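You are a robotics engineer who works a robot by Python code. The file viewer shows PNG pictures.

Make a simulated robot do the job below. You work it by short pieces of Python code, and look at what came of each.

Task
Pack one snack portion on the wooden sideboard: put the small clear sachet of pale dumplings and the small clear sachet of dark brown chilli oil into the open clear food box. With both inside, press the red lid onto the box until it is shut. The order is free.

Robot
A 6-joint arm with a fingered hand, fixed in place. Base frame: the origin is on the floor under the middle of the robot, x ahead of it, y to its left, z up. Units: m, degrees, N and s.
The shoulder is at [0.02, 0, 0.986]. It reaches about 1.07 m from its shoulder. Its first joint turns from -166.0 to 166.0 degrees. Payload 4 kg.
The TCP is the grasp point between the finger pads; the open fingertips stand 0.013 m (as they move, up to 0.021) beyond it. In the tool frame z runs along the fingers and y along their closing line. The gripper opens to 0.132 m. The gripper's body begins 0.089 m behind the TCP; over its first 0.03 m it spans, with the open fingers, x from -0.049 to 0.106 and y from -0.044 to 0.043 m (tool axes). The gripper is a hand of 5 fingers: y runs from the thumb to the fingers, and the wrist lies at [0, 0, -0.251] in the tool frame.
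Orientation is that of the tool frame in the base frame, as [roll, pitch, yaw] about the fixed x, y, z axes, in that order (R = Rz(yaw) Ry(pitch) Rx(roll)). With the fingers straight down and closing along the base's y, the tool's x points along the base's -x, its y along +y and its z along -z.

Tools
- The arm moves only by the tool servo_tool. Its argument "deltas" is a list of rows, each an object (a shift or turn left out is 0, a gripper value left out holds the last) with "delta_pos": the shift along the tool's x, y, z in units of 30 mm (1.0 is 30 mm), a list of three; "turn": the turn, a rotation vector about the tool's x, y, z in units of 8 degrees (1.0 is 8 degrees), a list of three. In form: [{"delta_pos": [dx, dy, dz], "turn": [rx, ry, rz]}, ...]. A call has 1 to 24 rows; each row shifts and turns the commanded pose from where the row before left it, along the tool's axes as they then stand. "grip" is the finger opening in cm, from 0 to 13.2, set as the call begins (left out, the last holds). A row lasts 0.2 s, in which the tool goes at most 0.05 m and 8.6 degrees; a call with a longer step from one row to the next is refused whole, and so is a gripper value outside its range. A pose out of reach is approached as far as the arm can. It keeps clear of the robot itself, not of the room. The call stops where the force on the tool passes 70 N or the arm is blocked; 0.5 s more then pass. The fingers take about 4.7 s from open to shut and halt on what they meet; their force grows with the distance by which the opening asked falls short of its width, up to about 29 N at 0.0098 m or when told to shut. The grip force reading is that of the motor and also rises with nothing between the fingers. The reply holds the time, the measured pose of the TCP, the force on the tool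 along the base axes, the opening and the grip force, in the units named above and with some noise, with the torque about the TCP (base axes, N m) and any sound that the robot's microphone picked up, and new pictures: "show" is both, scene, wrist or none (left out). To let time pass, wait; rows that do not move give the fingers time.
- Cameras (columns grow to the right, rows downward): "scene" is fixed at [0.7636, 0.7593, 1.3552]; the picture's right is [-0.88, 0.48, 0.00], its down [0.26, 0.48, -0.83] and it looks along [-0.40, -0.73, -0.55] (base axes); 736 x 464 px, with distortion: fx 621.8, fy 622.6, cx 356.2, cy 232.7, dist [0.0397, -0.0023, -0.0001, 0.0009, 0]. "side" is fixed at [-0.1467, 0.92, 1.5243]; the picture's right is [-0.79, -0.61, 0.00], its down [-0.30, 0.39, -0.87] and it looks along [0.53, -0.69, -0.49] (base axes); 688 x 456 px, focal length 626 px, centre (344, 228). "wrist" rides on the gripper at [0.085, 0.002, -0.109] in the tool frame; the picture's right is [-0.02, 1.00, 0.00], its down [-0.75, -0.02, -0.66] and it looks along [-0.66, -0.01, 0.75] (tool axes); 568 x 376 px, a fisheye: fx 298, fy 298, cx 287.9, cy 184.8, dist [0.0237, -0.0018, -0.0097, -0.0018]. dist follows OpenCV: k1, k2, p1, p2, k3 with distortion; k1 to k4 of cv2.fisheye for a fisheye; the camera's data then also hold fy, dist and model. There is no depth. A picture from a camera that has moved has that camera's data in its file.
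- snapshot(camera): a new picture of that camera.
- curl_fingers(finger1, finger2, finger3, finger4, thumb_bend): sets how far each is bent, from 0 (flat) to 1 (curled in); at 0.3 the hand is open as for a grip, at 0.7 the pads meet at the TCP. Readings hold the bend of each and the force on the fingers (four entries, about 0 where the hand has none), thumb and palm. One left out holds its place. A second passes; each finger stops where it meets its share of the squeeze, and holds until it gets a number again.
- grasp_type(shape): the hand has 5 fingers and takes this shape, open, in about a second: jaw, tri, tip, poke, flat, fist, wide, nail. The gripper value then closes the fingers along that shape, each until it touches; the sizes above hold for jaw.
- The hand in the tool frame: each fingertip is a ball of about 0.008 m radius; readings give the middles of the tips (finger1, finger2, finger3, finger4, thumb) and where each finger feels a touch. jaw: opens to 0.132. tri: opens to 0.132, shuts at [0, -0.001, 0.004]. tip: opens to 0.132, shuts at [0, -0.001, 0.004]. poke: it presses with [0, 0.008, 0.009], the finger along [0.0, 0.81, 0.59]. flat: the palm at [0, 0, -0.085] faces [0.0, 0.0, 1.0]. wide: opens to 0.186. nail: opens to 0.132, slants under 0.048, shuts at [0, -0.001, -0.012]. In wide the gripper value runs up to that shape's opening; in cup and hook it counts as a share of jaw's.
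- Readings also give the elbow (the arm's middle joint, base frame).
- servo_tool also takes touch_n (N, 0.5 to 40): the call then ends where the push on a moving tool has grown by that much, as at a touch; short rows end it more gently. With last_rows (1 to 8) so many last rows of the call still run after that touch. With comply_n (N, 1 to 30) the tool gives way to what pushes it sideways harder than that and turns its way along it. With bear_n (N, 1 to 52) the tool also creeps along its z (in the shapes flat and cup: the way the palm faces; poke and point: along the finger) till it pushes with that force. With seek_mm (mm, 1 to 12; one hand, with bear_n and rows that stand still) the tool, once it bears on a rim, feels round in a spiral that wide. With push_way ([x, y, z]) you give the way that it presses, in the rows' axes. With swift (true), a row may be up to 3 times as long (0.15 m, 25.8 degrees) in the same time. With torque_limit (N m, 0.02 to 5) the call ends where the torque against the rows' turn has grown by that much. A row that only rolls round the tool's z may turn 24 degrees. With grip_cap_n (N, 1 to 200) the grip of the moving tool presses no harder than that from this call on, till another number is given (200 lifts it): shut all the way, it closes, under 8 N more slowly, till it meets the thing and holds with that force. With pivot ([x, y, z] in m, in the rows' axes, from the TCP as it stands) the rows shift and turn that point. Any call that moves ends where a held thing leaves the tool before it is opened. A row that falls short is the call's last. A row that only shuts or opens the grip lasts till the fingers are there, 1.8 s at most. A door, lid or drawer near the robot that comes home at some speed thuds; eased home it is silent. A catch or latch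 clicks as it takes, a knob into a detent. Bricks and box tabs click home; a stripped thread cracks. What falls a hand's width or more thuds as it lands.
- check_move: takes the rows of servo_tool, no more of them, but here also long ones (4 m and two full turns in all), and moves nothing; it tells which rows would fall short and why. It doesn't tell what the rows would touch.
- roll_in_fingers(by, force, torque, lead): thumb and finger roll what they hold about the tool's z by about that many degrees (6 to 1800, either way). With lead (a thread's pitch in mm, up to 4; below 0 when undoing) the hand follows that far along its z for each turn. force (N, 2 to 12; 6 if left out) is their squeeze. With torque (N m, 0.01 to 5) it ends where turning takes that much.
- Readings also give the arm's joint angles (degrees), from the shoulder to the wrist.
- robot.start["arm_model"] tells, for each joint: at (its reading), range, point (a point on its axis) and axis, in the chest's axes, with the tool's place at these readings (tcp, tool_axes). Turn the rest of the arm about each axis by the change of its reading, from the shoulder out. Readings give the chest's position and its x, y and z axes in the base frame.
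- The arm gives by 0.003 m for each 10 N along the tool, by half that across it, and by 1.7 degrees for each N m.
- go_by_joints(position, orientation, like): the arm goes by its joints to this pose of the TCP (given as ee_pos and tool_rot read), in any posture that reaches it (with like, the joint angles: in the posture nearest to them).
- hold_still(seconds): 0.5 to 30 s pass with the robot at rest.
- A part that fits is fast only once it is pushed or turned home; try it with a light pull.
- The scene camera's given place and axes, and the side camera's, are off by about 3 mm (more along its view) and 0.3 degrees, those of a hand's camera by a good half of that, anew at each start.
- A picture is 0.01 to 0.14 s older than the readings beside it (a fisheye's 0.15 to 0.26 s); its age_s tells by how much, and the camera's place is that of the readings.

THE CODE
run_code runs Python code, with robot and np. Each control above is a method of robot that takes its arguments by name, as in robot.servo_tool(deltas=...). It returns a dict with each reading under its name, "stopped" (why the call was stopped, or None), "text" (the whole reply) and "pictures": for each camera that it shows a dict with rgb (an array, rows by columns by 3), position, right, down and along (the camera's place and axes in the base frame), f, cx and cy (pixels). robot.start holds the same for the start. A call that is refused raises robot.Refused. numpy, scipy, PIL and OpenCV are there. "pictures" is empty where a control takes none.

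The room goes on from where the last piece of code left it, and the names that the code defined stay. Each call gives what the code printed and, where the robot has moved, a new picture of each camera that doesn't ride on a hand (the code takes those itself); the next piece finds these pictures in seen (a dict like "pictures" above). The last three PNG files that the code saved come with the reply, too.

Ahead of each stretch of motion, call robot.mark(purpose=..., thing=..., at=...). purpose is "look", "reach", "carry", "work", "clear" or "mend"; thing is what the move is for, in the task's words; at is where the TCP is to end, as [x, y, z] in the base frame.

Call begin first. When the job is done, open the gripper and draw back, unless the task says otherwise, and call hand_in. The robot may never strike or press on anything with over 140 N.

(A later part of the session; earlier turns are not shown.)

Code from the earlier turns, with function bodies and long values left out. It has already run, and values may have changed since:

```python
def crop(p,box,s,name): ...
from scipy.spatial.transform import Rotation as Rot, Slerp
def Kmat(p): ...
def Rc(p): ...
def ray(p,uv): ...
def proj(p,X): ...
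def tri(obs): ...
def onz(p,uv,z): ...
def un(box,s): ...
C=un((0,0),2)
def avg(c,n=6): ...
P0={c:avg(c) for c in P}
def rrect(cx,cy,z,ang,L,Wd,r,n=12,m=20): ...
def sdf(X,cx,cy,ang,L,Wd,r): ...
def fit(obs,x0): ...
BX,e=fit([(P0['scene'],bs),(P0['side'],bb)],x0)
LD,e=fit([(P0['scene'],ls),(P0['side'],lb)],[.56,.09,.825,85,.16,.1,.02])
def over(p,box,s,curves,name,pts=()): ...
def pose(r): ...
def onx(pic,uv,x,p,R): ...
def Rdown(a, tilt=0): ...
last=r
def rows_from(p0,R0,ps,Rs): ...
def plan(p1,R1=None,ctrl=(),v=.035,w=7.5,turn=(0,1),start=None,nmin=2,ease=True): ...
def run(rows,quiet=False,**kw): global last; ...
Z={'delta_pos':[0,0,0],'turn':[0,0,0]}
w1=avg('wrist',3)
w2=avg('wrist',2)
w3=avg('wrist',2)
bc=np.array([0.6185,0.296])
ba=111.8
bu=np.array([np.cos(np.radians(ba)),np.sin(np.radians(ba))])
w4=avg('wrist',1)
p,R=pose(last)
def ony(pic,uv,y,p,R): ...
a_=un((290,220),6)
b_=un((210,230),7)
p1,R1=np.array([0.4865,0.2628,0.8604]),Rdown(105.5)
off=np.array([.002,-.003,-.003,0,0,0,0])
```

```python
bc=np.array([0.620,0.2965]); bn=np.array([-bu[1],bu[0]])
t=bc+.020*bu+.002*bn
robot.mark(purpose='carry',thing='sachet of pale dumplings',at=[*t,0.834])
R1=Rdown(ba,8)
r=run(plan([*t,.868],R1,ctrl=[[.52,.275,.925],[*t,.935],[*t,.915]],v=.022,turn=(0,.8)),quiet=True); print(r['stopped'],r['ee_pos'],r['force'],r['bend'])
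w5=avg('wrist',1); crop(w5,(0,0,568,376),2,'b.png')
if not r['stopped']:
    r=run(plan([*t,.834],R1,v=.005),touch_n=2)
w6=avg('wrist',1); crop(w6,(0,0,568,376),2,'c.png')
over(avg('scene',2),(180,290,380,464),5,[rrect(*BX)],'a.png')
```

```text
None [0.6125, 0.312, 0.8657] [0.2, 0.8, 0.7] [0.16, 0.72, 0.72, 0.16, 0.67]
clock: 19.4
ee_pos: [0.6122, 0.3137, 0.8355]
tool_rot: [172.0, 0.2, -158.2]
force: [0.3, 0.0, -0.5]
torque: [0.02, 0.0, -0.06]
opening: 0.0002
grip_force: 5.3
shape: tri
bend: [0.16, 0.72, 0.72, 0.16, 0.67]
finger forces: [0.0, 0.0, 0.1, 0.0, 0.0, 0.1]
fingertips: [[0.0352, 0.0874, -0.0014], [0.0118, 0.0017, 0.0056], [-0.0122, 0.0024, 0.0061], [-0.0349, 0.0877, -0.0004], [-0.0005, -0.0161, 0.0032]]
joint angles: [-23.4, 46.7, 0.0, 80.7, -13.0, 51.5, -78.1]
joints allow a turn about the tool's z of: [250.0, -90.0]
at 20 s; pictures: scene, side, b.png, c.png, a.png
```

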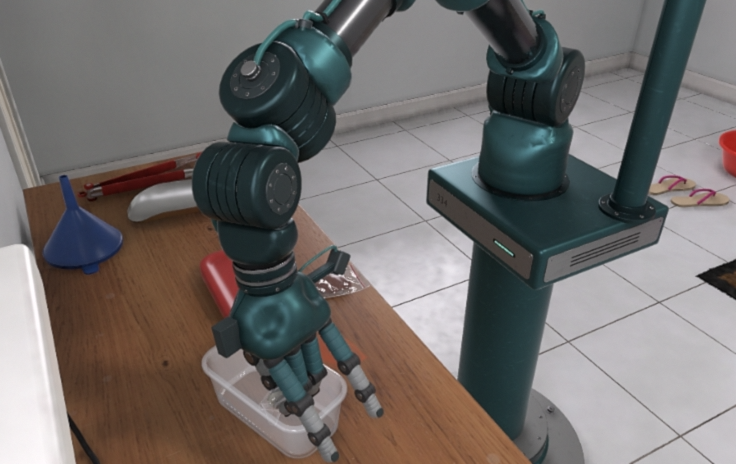

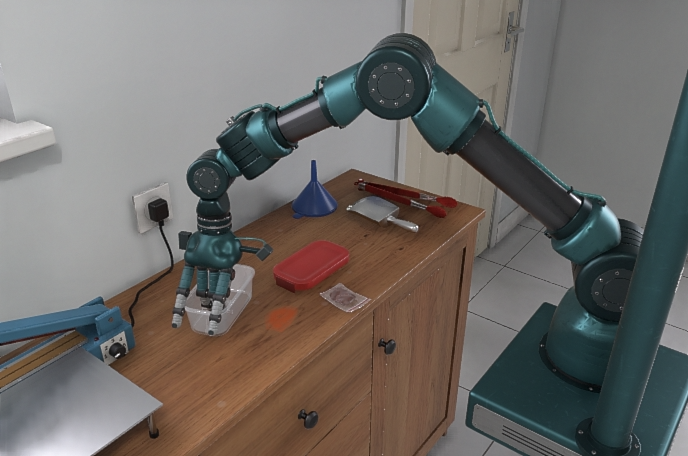

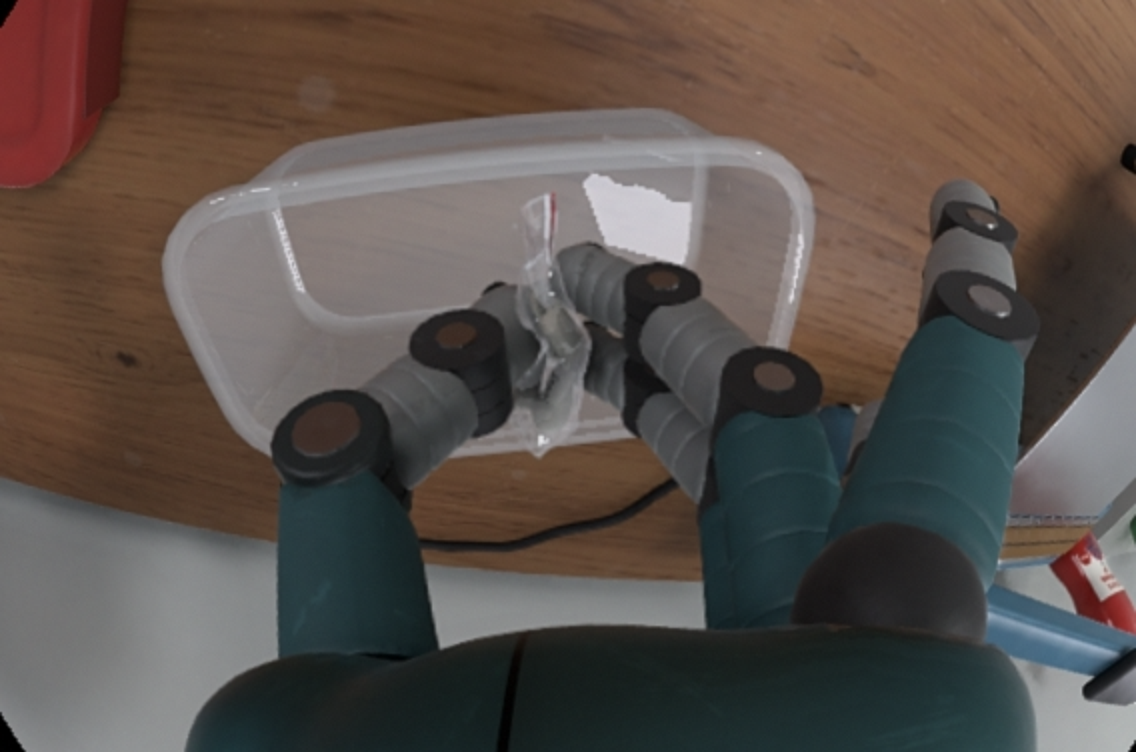

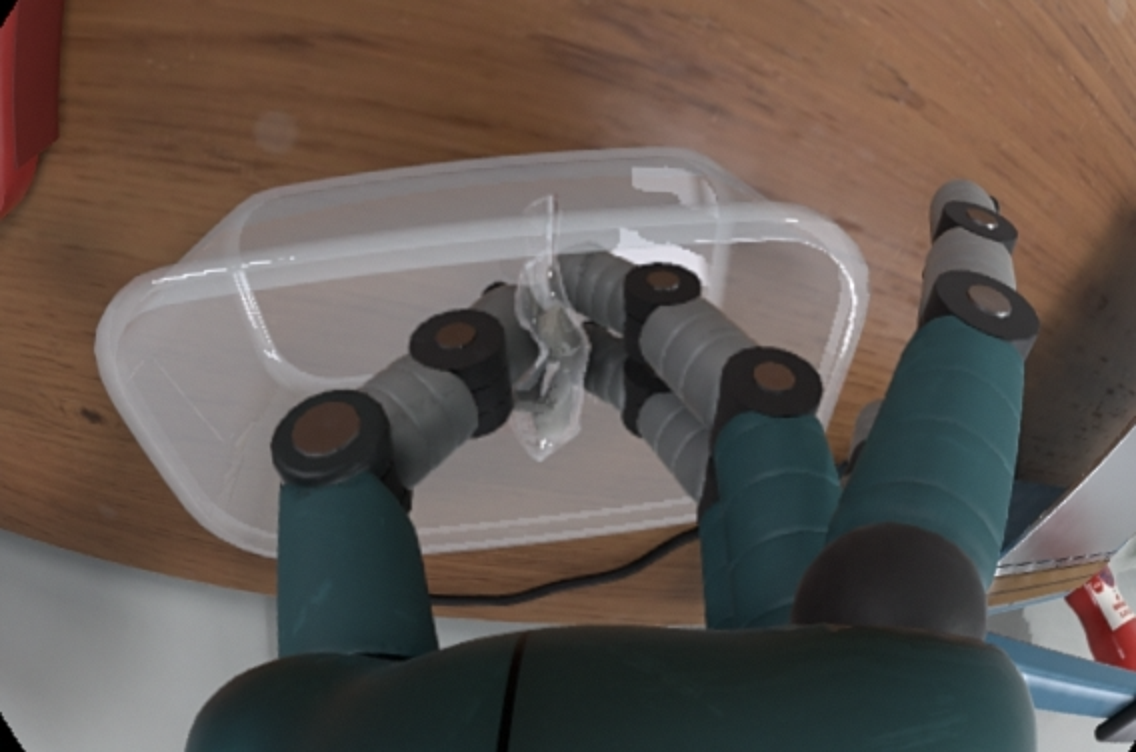

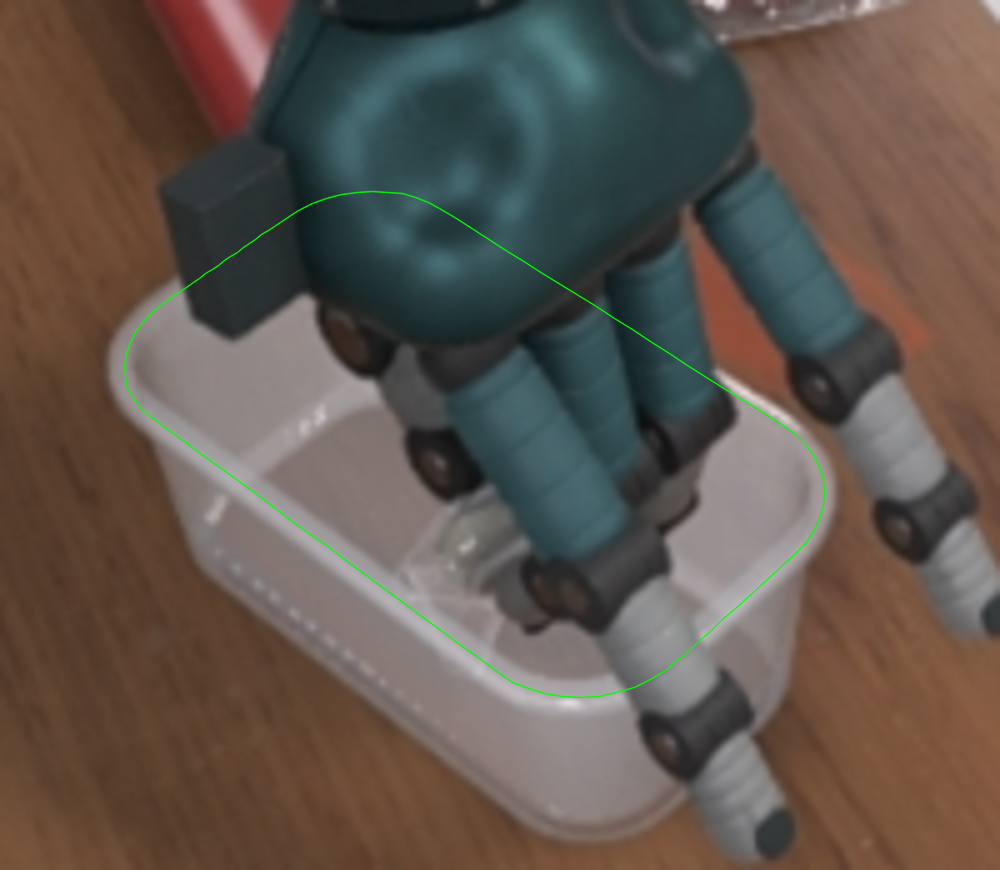

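```python
robot.mark(purpose='clear',thing='sachet of pale dumplings',at=[*t,0.89])
r=run([Z],grip=4.5)
w7=avg('wrist',1); crop(w7,(0,0,568,376),2,'c.png')
over(avg('scene',2),(180,290,380,464),5,[rrect(*BX)],'a.png')
print(robot.check_move(deltas=[Z]))
print(onz(w2,[C(16,247),C(153,291)],.808),onz(w4,[C(146,114),C(265,145)],.808),onz(w1,[C(94,182),C(222,218)],.808))
```

```text
clock: 21.3
ee_pos: [0.6122, 0.3138, 0.8355]
tool_rot: [172.0, 0.2, -158.2]
force: [0.1, -1.5, -0.3]
mean force: [0.12, -0.13, -0.01]
torque: [0.04, 0.0, 0.01]
opening: 0.0437
grip_force: 0.1
shape: tri
bend: [0.03, 0.57, 0.57, 0.03, 0.57]
finger forces: [0.0, 0.3, 0.0, 0.0, 0.0, 0.1]
fingertips: [[0.0357, 0.0996, -0.0101], [0.0111, 0.0301, 0.005], [-0.0119, 0.0294, 0.0062], [-0.0343, 0.0996, -0.0104], [0.0002, -0.0319, 0.0027]]
touch: [-, [0.0183, 0.0497, -0.0102], -, -, -]
joint angles: [-23.4, 46.7, 0.0, 80.7, -13.0, 51.5, -78.1]
joints allow a turn about the tool's z of: [250.0, -90.0]
{'stopped': None, 'text': 'every row is in reach\nfingertips at the last pose, as now bent (base frame): [[0.541, 0.392, 0.86], [0.588, 0.339, 0.835], [0.61, 0.348, 0.834], [0.606, 0.419, 0.86], [0.622, 0.286, 0.828]]', 'every row is in reach': '', 'fingertips at the last pose, as now bent (base frame)': [[0.541, 0.392, 0.86], [0.588, 0.339, 0.835], [0.61, 0.348, 0.834], [0.606, 0.419, 0.86], [0.622, 0.286, 0.828]], 'pictures': {}}
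[[0.4991 0.0899 0.808 ]
 [0.5057 0.145  0.808 ]] [[0.4987 0.0911 0.808 ]
 [0.505  0.1463 0.808 ]] [[0.4988 0.0908 0.808 ]
 [0.5059 0.1467 0.808 ]]
at 22 s; pictures: scene, side, c.png, a.png
```

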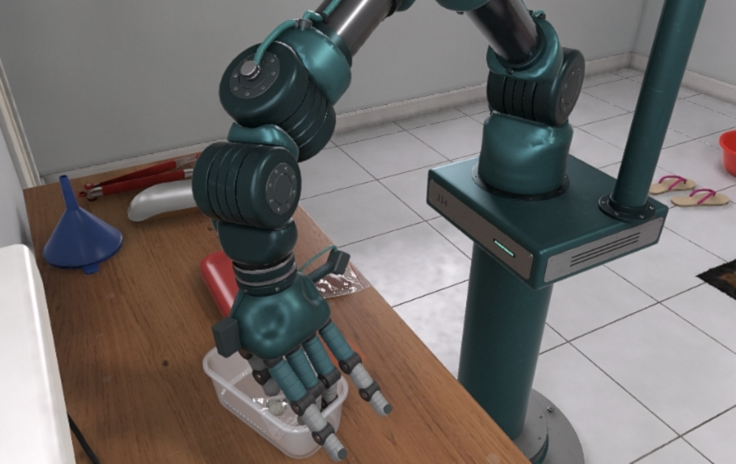

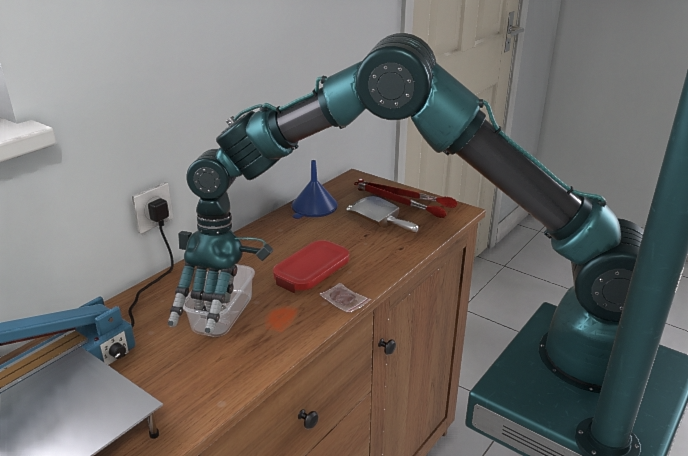

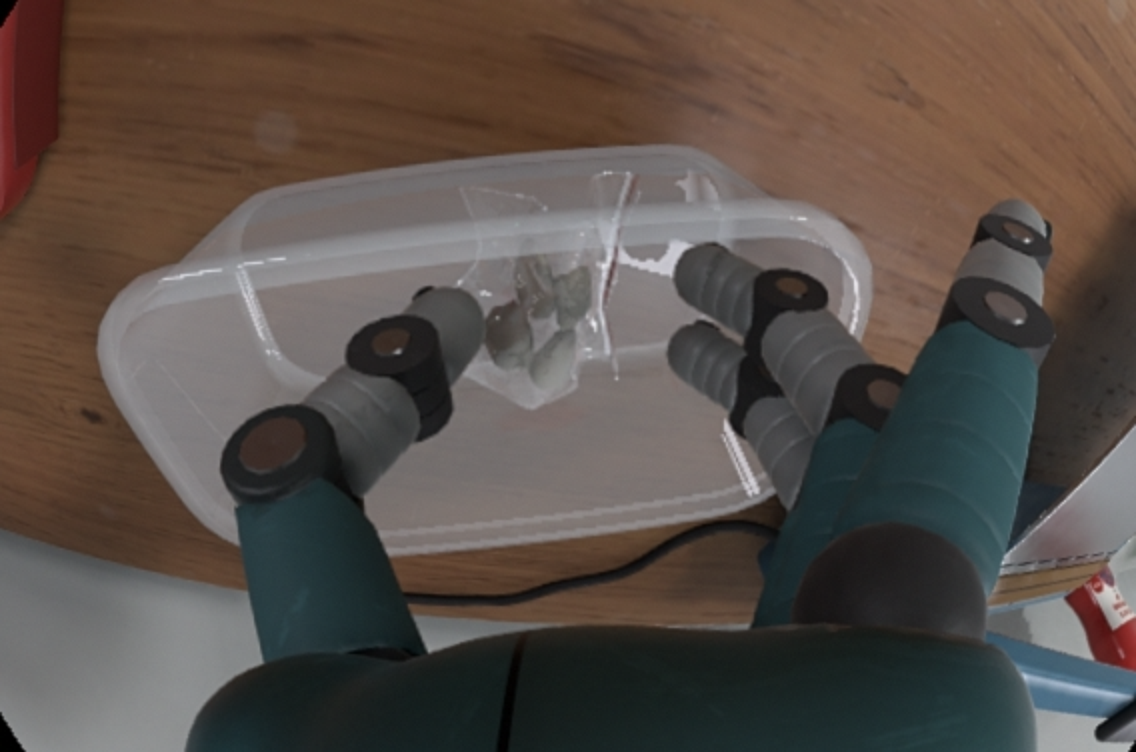

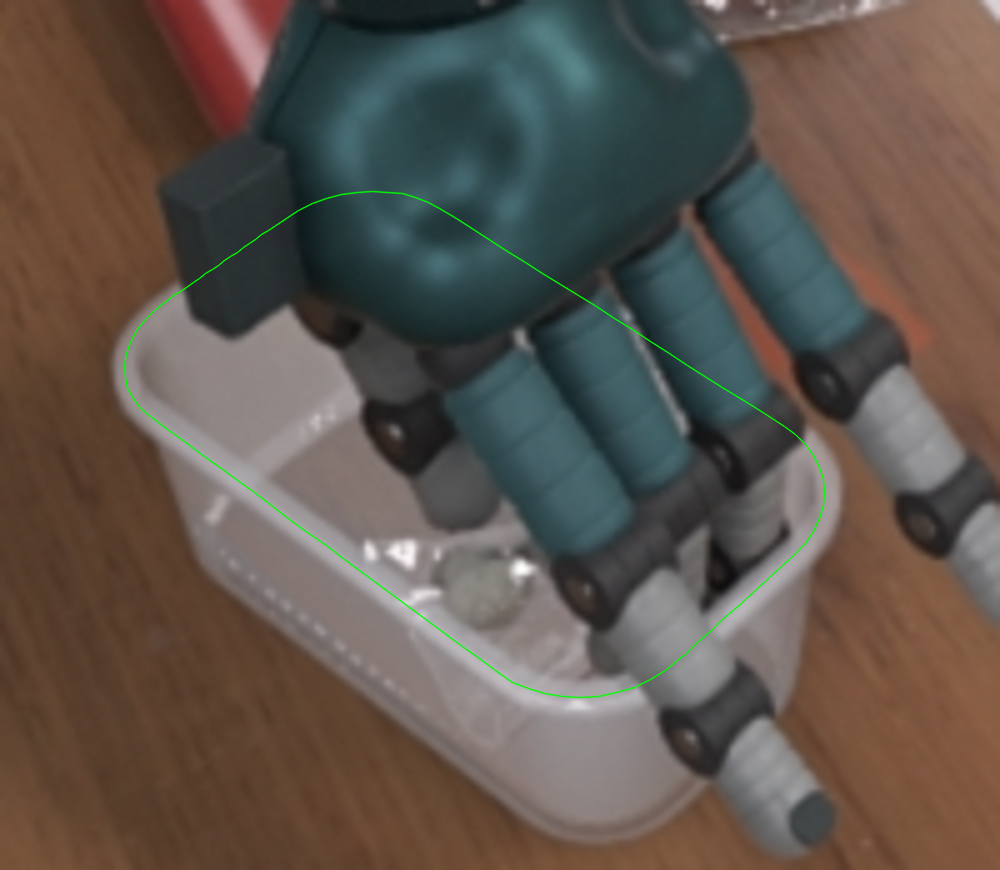

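```python
p,R=pose(last)
t2=p[:2]-.012*bu
r=run(plan([*t2,.885],R,v=.016),quiet=True); print(r['stopped'],r['ee_pos'])
oc=np.array([0.4605,0.1235]); oa=173.5
robot.mark(purpose='reach',thing='sachet of dark brown chilli oil',at=[*oc,0.815])
rows=plan([*oc,.85],Rdown(oa),ctrl=[[t2[0]-.01,t2[1]-.02,.945],[oc[0]+.01,oc[1]+.01,.96],[*oc,.91]],v=.03,turn=(.05,.85))
print(len(rows),robot.check_move(deltas=rows)['text'])
r=run(rows,grip=8.2)
w8=avg('wrist',2); crop(w8,(0,0,568,376),2,'c.png')
over(avg('scene',2),(180,224,420,464),4,[rrect(*BX)],'a.png')
```

```text
None [0.6141, 0.3045, 0.8867]
13 every row is in reach
fingertips at the last pose, as now bent (base frame): [[0.358, 0.099, 0.861], [0.429, 0.114, 0.844], [0.433, 0.138, 0.844], [0.366, 0.169, 0.861], [0.493, 0.119, 0.847]]
clock: 26.6
ee_pos: [0.4627, 0.1211, 0.8497]
tool_rot: [179.5, -0.2, -96.5]
force: [0.0, 0.2, -0.5]
torque: [0.0, 0.03, -0.04]
opening: 0.0805
grip_force: 0.1
shape: tri
bend: [0.03, 0.46, 0.45, 0.03, 0.46]
finger forces: [0.0, 0.0, 0.0, 0.0, 0.0, 0.0]
fingertips: [[0.0357, 0.0996, -0.0101], [0.0109, 0.0484, 0.0063], [-0.0118, 0.0489, 0.0064], [-0.0343, 0.0996, -0.0104], [0.0001, -0.0505, 0.0025]]
joint angles: [-15.5, 25.6, 0.0, 121.4, 0.0, 33.6, -158.0]
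joints allow a turn about the tool's z of: [330.0, -10.0]
at 27 s; pictures: scene, side, c.png, a.png
```

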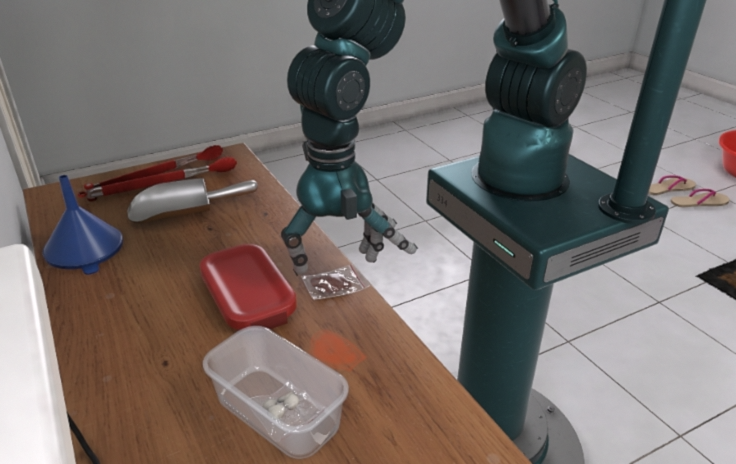

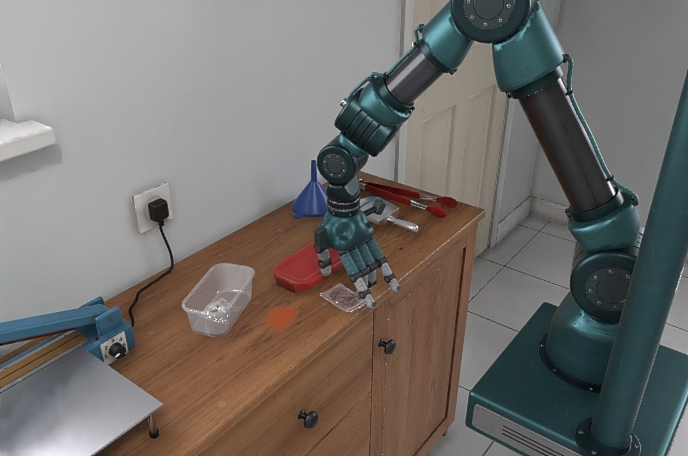

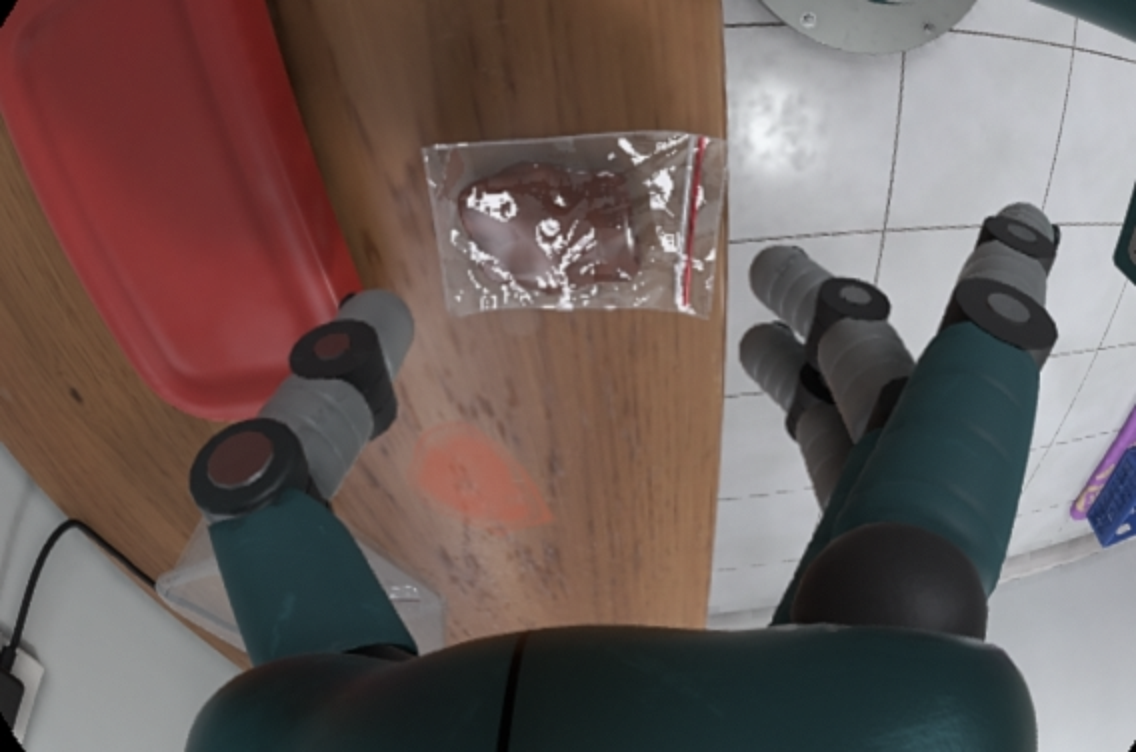

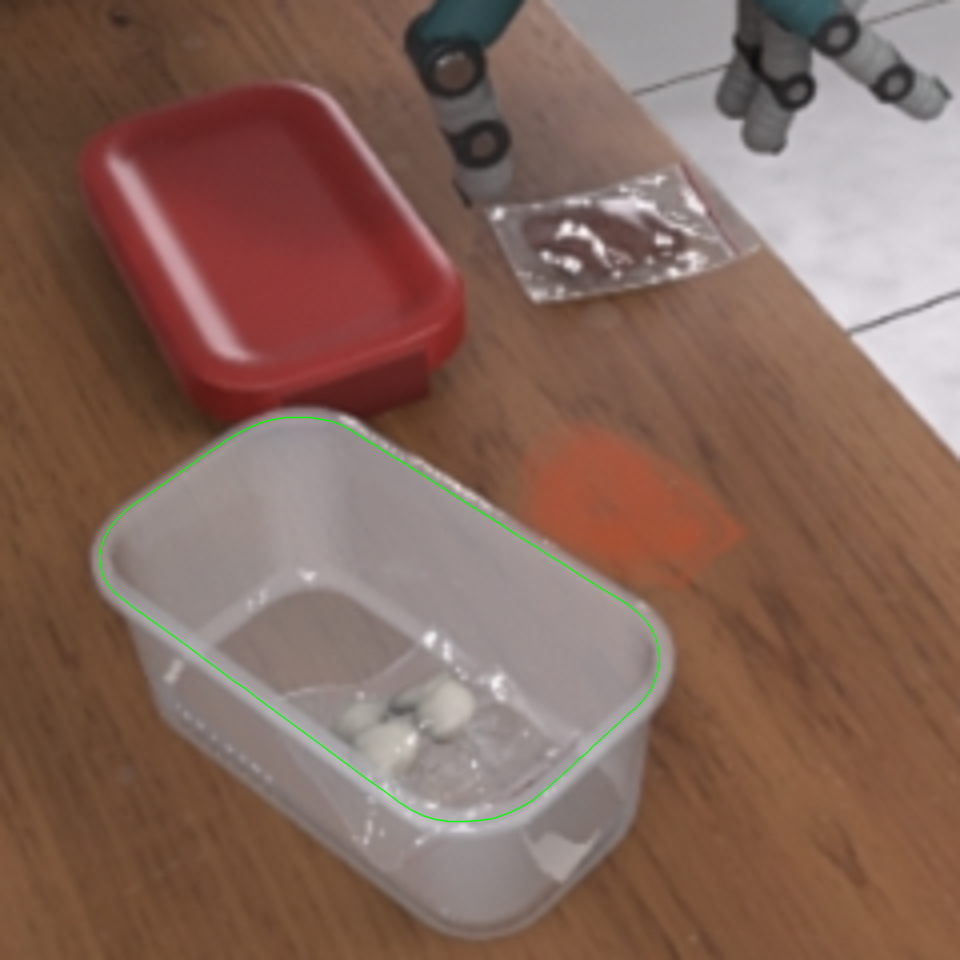

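```python
X=onz(w8,[C(422,147),C(450,316),C(712,320),C(725,138)],.808);print(X,X.mean(0))
print('mid ends',onz(w8,[C(438,235),C(718,235)],.808),'edge',onz(w8,C(727,235),.800))
print(tri([(w8,C(422,147)),(w2,C(16,247)),(w4,C(146,114))]),tri([(w8,C(450,316)),(w2,C(153,291)),(w4,C(265,145))]))
over(w8,(0,0,400,320),3,[rrect(*(BX+off)),rrect(*(LD+off))],'c.png')
def cmdpose(n=10):
    tips=np.array(last['fingertips']); R=pose(last)[1]; out=[]
    for i in range(n):
        d=np.random.uniform(-.002,.002,3)
        q=robot.check_move(deltas=[{'delta_pos':(d/.03).tolist()}])
        out.append(np.array(q['fingertips at the last pose, as now bent (base frame)'])-R@d)
    F=np.mean(out,0)
    return (F-tips@R.T).mean(0)
print(cmdpose(),last['ee_pos'])
```

```text
[[0.4971 0.0854 0.808 ]
 [0.5034 0.1411 0.808 ]
 [0.4211 0.1543 0.808 ]
 [0.4169 0.094  0.808 ]] [0.4596 0.1187 0.808 ]
mid ends [[0.4995 0.1125 0.808 ]
 [0.4193 0.1236 0.808 ]] edge [0.4148 0.1284 0.8   ]
(array([0.4998, 0.0873, 0.8047]), [array([-2.5,  2. ]), array([ 1. , -2.4]), array([-1.2, -0.4])]) (array([0.506 , 0.1441, 0.8054]), [array([-1.9,  1.8]), array([ 1.1, -2.5]), array([-1.2, -0.5])])
[0.4614 0.1226 0.8498] [0.4627, 0.1211, 0.8497]
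at 27 s; pictures: scene, side, c.png
```

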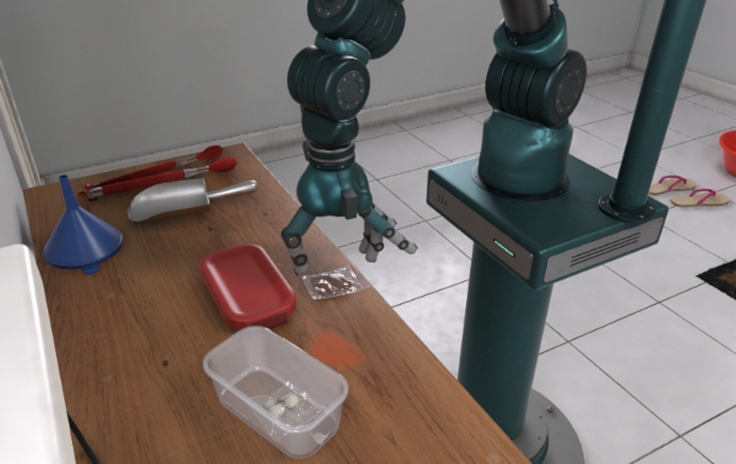

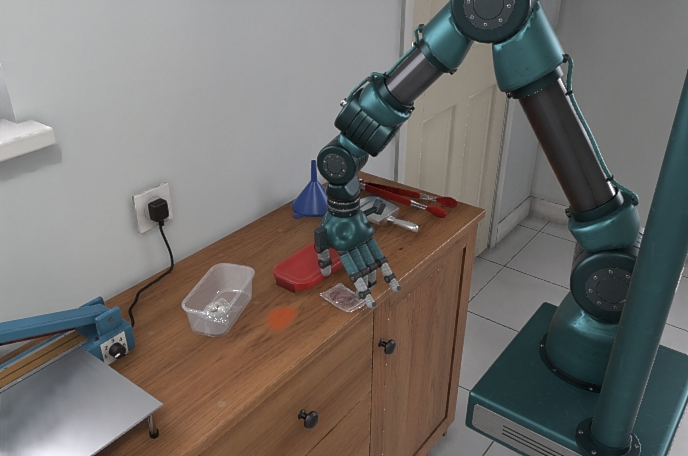

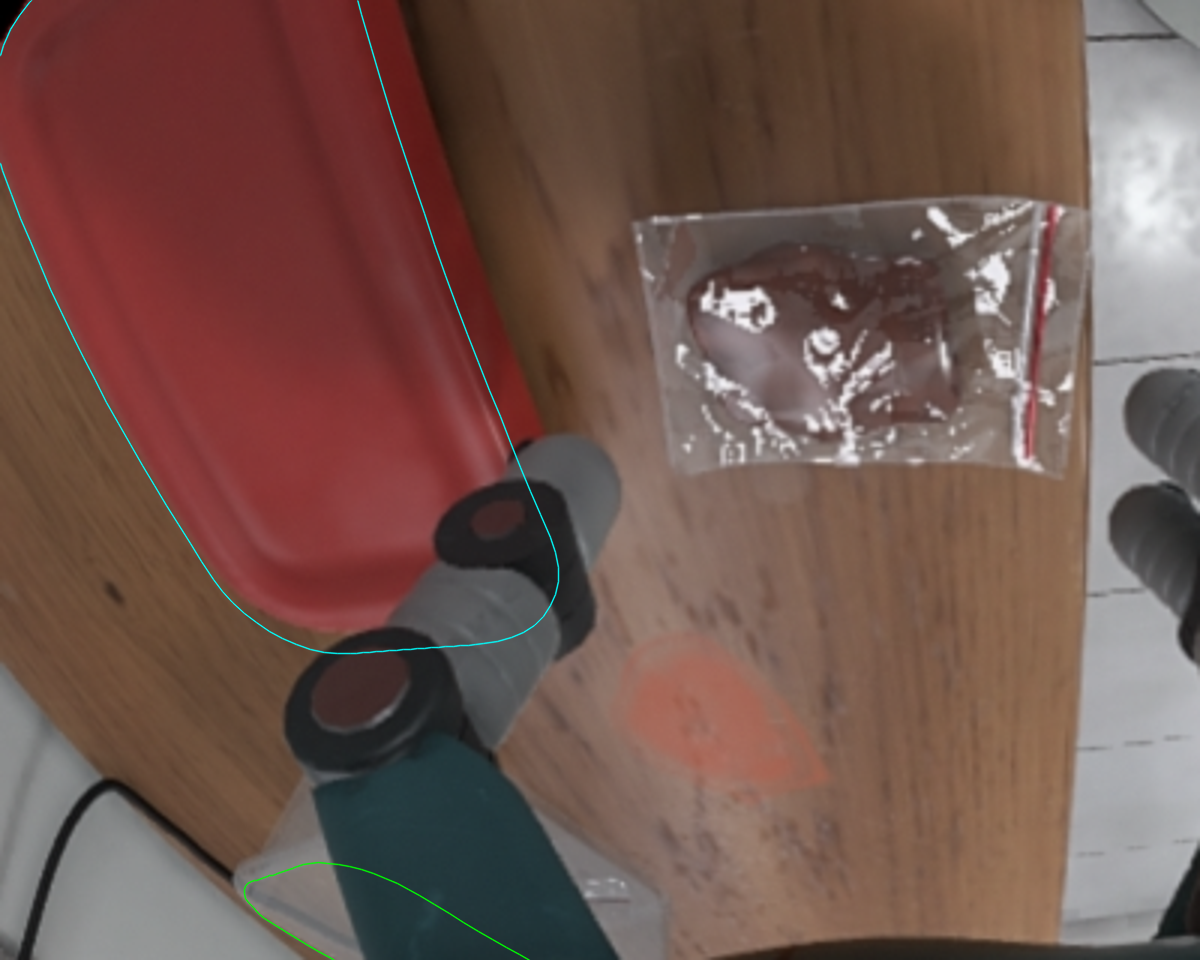

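```python
KEY='fingertips at the last pose, as now bent (base frame)'
def cmd(n=30):
    D=np.c_[np.random.uniform(-.12,.12,(n,2)),np.random.uniform(-.2,.03,n)]
    F=[];DD=[]
    for d in D:
        q=robot.check_move(deltas=[{'delta_pos':(d/.03).tolist()}])
        if 'every row is in reach' in q: F.append(np.mean(q[KEY],0));DD.append(d)
    F=np.array(F);DD=np.array(DD)+np.mean(last['fingertips'],0)
    Rr=Rot.align_vectors(F-F.mean(0),DD-DD.mean(0))[0].as_matrix()
    return F.mean(0)-Rr@DD.mean(0),Rr
c0=cmd(); print(c0[0],Rot.from_matrix(c0[1]).as_euler('xyz',degrees=True))
oc=np.array([0.459,0.1205])
robot.mark(purpose='reach',thing='sachet of dark brown chilli oil',at=[*oc,0.814])
r=run(plan([*oc,.8125],Rdown(oa),ctrl=[[*oc,.84]],v=.005,start=c0),touch_n=2.5)
w9=avg('wrist',2); crop(w9,(0,0,568,376),2,'b.png')
if r['ee_pos'][2]<.817:
    r=run([Z],grip=0,grip_cap_n=5)
    w10=avg('wrist',1); crop(w10,(0,0,568,376),2,'c.png')
crop(avg('scene',1),(260,200,420,330),6,'a.png')
```

```text
[0.4615 0.1228 0.8499] [179.669   -0.1353 -96.3031]
clock: 29.6
ee_pos: [0.459, 0.1206, 0.8139]
tool_rot: [-179.7, 0.0, -96.4]
force: [-0.3, -0.7, 0.1]
torque: [0.01, -0.02, 0.02]
opening: 0.0805
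grip_force: 0.0
shape: tri
bend: [0.03, 0.46, 0.45, 0.03, 0.46]
finger forces: [0.1, 0.0, 0.0, 0.1, 0.3, 0.1]
fingertips: [[0.0357, 0.0996, -0.0101], [0.0109, 0.0484, 0.0063], [-0.0118, 0.0489, 0.0064], [-0.0343, 0.0996, -0.0104], [0.0001, -0.0505, 0.0025]]
touch: [-, -, -, -, [0.0018, -0.0553, 0.0126]]
joint angles: [-15.4, 28.9, 0.0, 123.9, 0.0, 27.0, -158.1]
joints allow a turn about the tool's z of: [330.0, -10.0]
stopped in row 10: the force on the tool changed by as much as was asked; the commanded pose now lies on the row's line, as far along as the tool got
clock: 35.1
ee_pos: [0.4596, 0.121, 0.815]
tool_rot: [-179.6, 0.1, -96.5]
force: [1.8, -0.8, 4.9]
mean force: [1.08, 0.03, 3.72]
torque: [-0.02, -0.11, -0.01]
opening: 0.0386
grip_force: 0.0
shape: tri
bend: [0.01, 0.49, 0.47, 0.01, 0.68]
finger forces: [0.0, 0.0, 0.0, 0.0, 4.3, 0.0]
fingertips: [[0.0353, 0.1031, -0.0118], [0.0113, 0.0432, 0.0059], [-0.0119, 0.0457, 0.0054], [-0.0348, 0.103, -0.0119], [-0.0004, -0.0135, 0.0034]]
touch: [-, -, -, -, [0.0019, -0.0145, 0.0148]]
joint angles: [-15.4, 28.7, 0.0, 123.9, 0.1, 27.0, -158.1]
joints allow a turn about the tool's z of: [330.0, -10.0]
at 36 s; pictures: scene, side, b.png, c.png, a.png
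```

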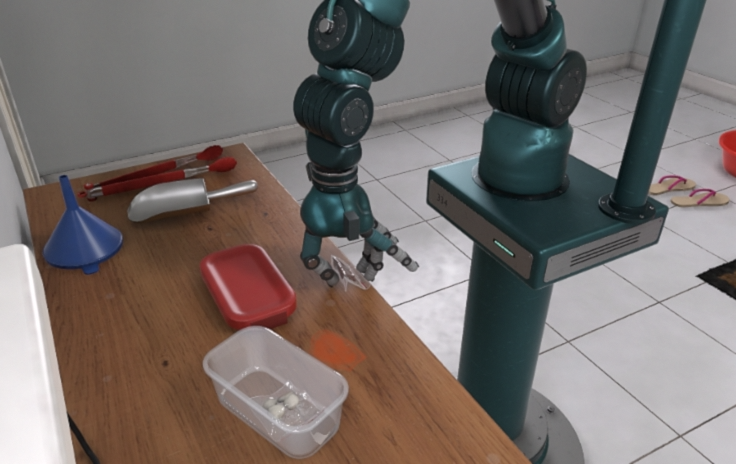

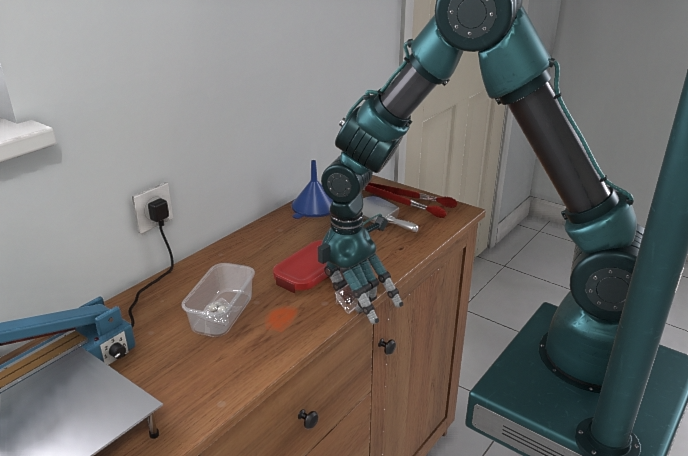

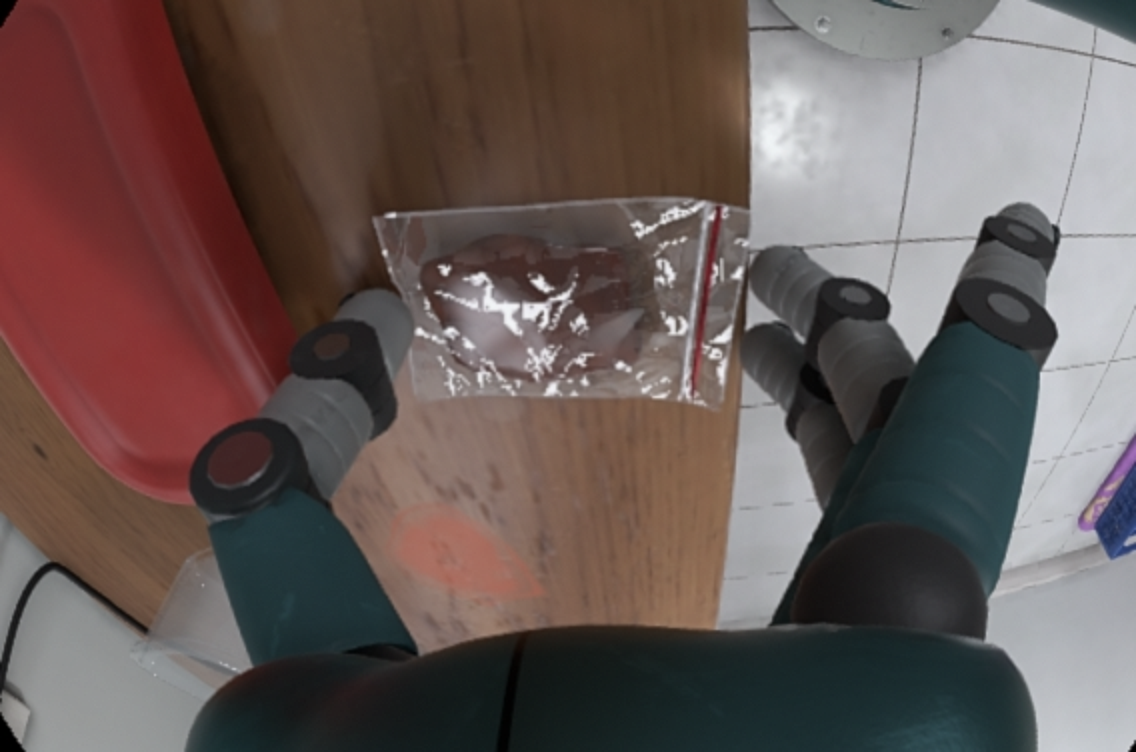

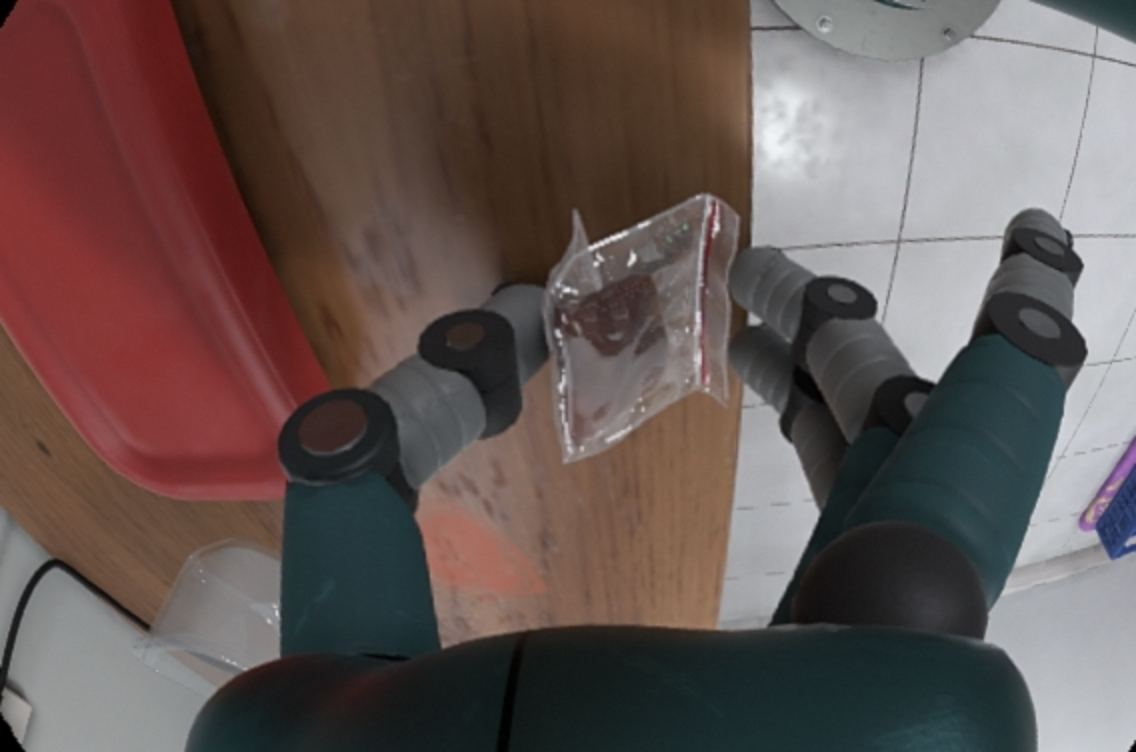

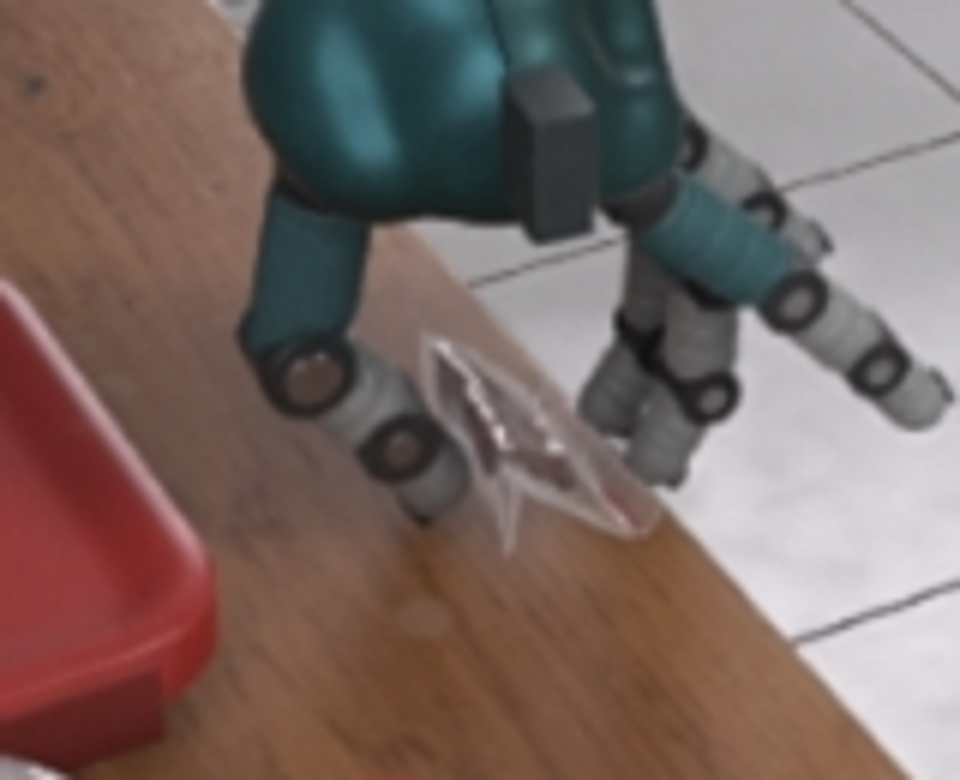

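```python
c0=cmd(12); print(c0[0])
r=run([{'delta_pos':[0,0,-.0012/.03]}]+[Z]*5,grip=0,grip_cap_n=5)
w10=avg('wrist',1); crop(w10,(0,0,568,376),2,'c.png')
crop(avg('scene',1),(260,200,420,330),6,'a.png')
```

```text
[0.4604 0.1201 0.8119]
clock: 37.9
ee_pos: [0.4596, 0.1203, 0.8146]
tool_rot: [-180.0, 0.0, -96.6]
force: [-0.1, -0.5, 1.4]
mean force: [-0.73, 0.12, 1.35]
torque: [-0.02, 0.09, -0.02]
opening: 0.018
grip_force: 5.1
shape: tri
bend: [0.22, 0.56, 0.53, 0.22, 0.7]
finger forces: [0.0, 0.7, 1.1, 0.1, 0.0, 0.0]
fingertips: [[0.0344, 0.0828, 0.0008], [0.0124, 0.0323, 0.0047], [-0.0121, 0.0345, 0.0052], [-0.0353, 0.0832, 0.0006], [0.0002, 0.0032, 0.001]]
touch: [-, [0.0122, 0.0312, 0.0148], [-0.0105, 0.0356, 0.0142], -, -]
joint angles: [-15.4, 28.9, 0.0, 123.7, -0.1, 27.4, -158.1]
joints allow a turn about the tool's z of: [330.0, -10.0]
at 38 s; pictures: scene, side, c.png, a.png
```

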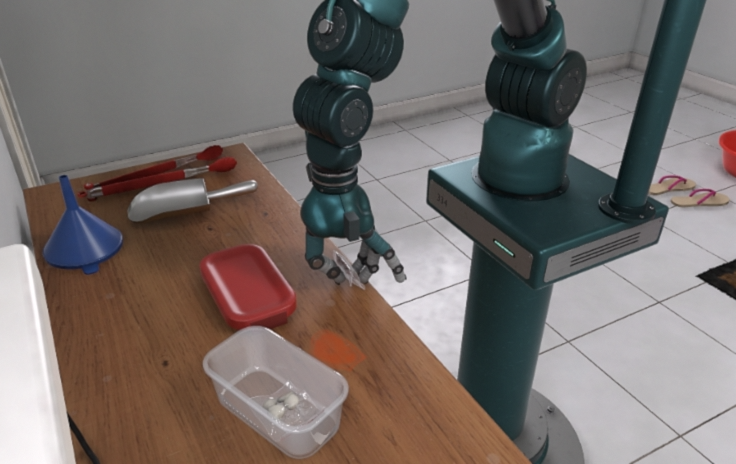

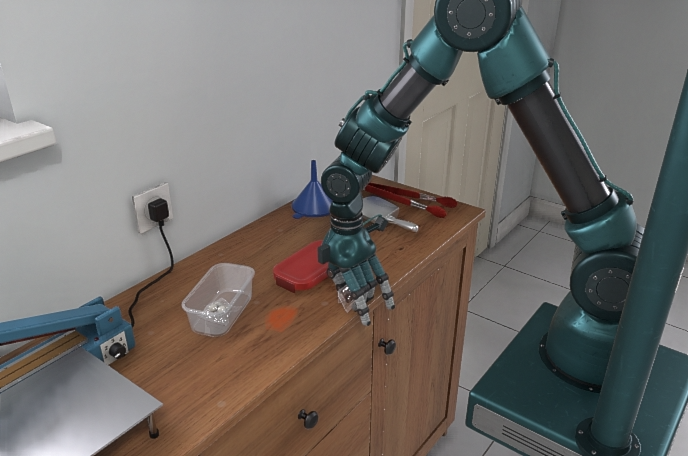

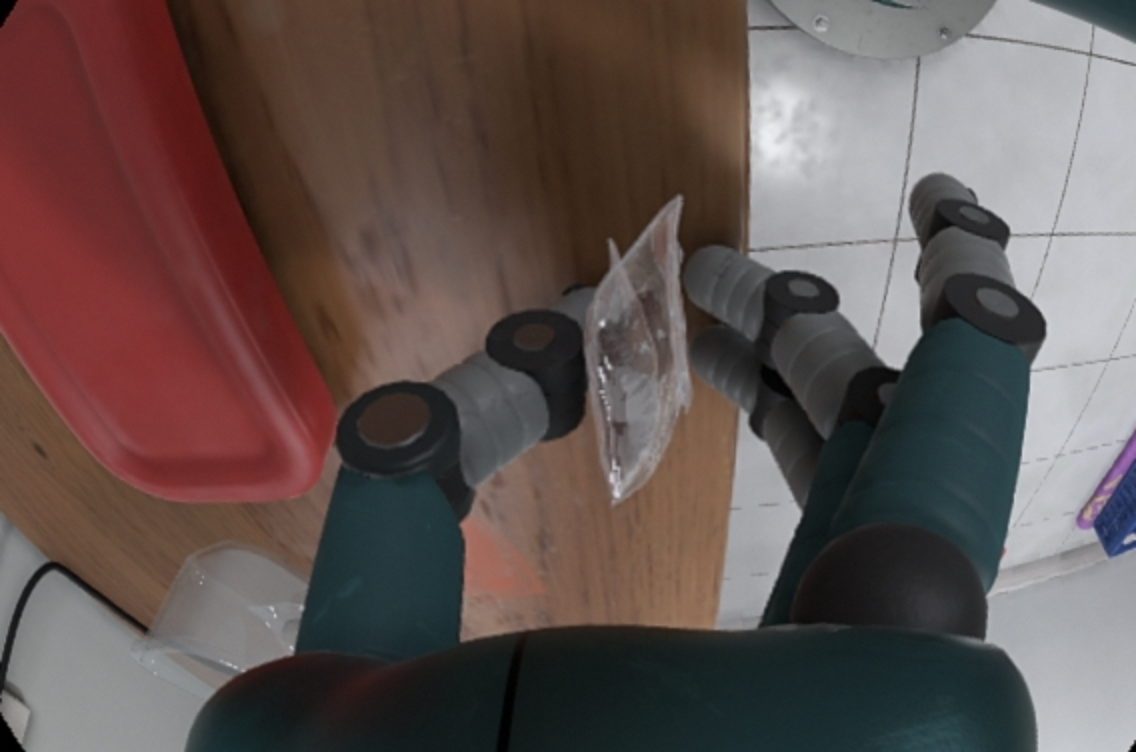

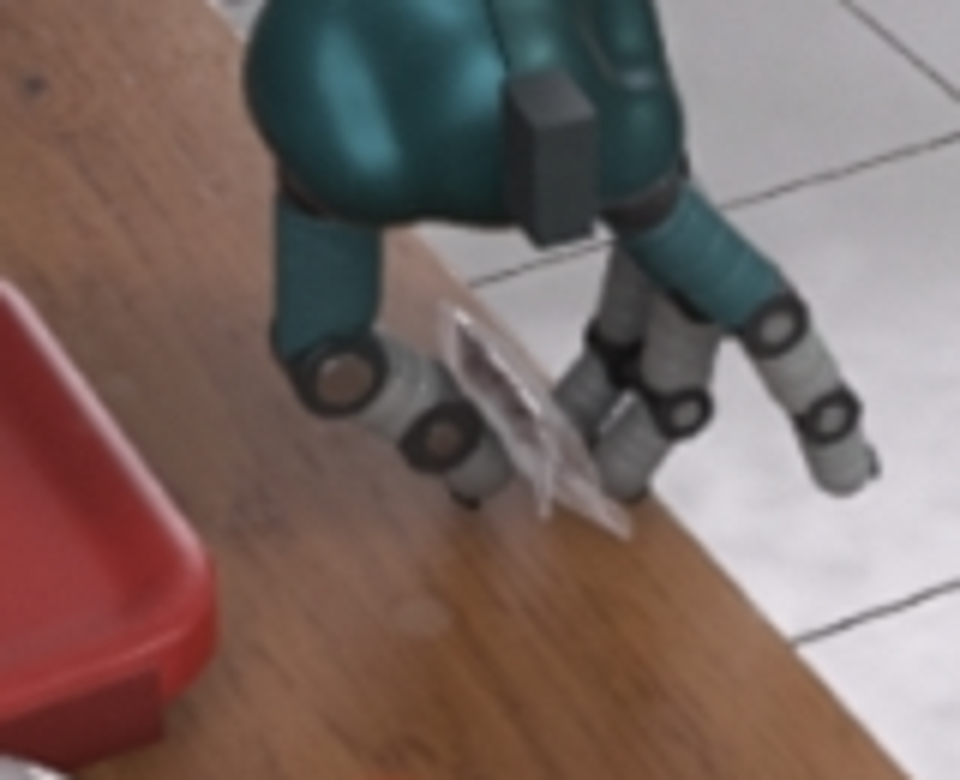

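```python
r=run([{'delta_pos':[0,0,-.0013/.03]}]+[Z]*7,grip=0,grip_cap_n=5)
w10=avg('wrist',1); crop(w10,(0,0,568,376),2,'c.png')
crop(avg('scene',1),(260,200,420,330),6,'a.png')
```

```text
clock: 39.6
ee_pos: [0.4576, 0.1202, 0.8148]
tool_rot: [-179.9, 0.0, -96.6]
force: [0.9, -0.1, -0.2]
mean force: [-0.3, -0.08, -0.11]
torque: [0.0, 0.01, 0.0]
opening: 0.0156
grip_force: 5.7
shape: tri
bend: [0.22, 0.57, 0.55, 0.22, 0.7]
finger forces: [0.0, 0.0, 0.0, 0.0, 0.0, 0.1]
fingertips: [[0.0344, 0.0828, 0.0008], [0.0127, 0.0296, 0.0056], [-0.0116, 0.0329, 0.0048], [-0.0353, 0.0832, 0.0006], [0.0002, 0.0032, 0.001]]
joint angles: [-15.3, 28.7, 0.0, 123.9, 0.0, 27.3, -158.2]
joints allow a turn about the tool's z of: [330.0, -10.0]
at 40 s; pictures: scene, side, c.png, a.png
```

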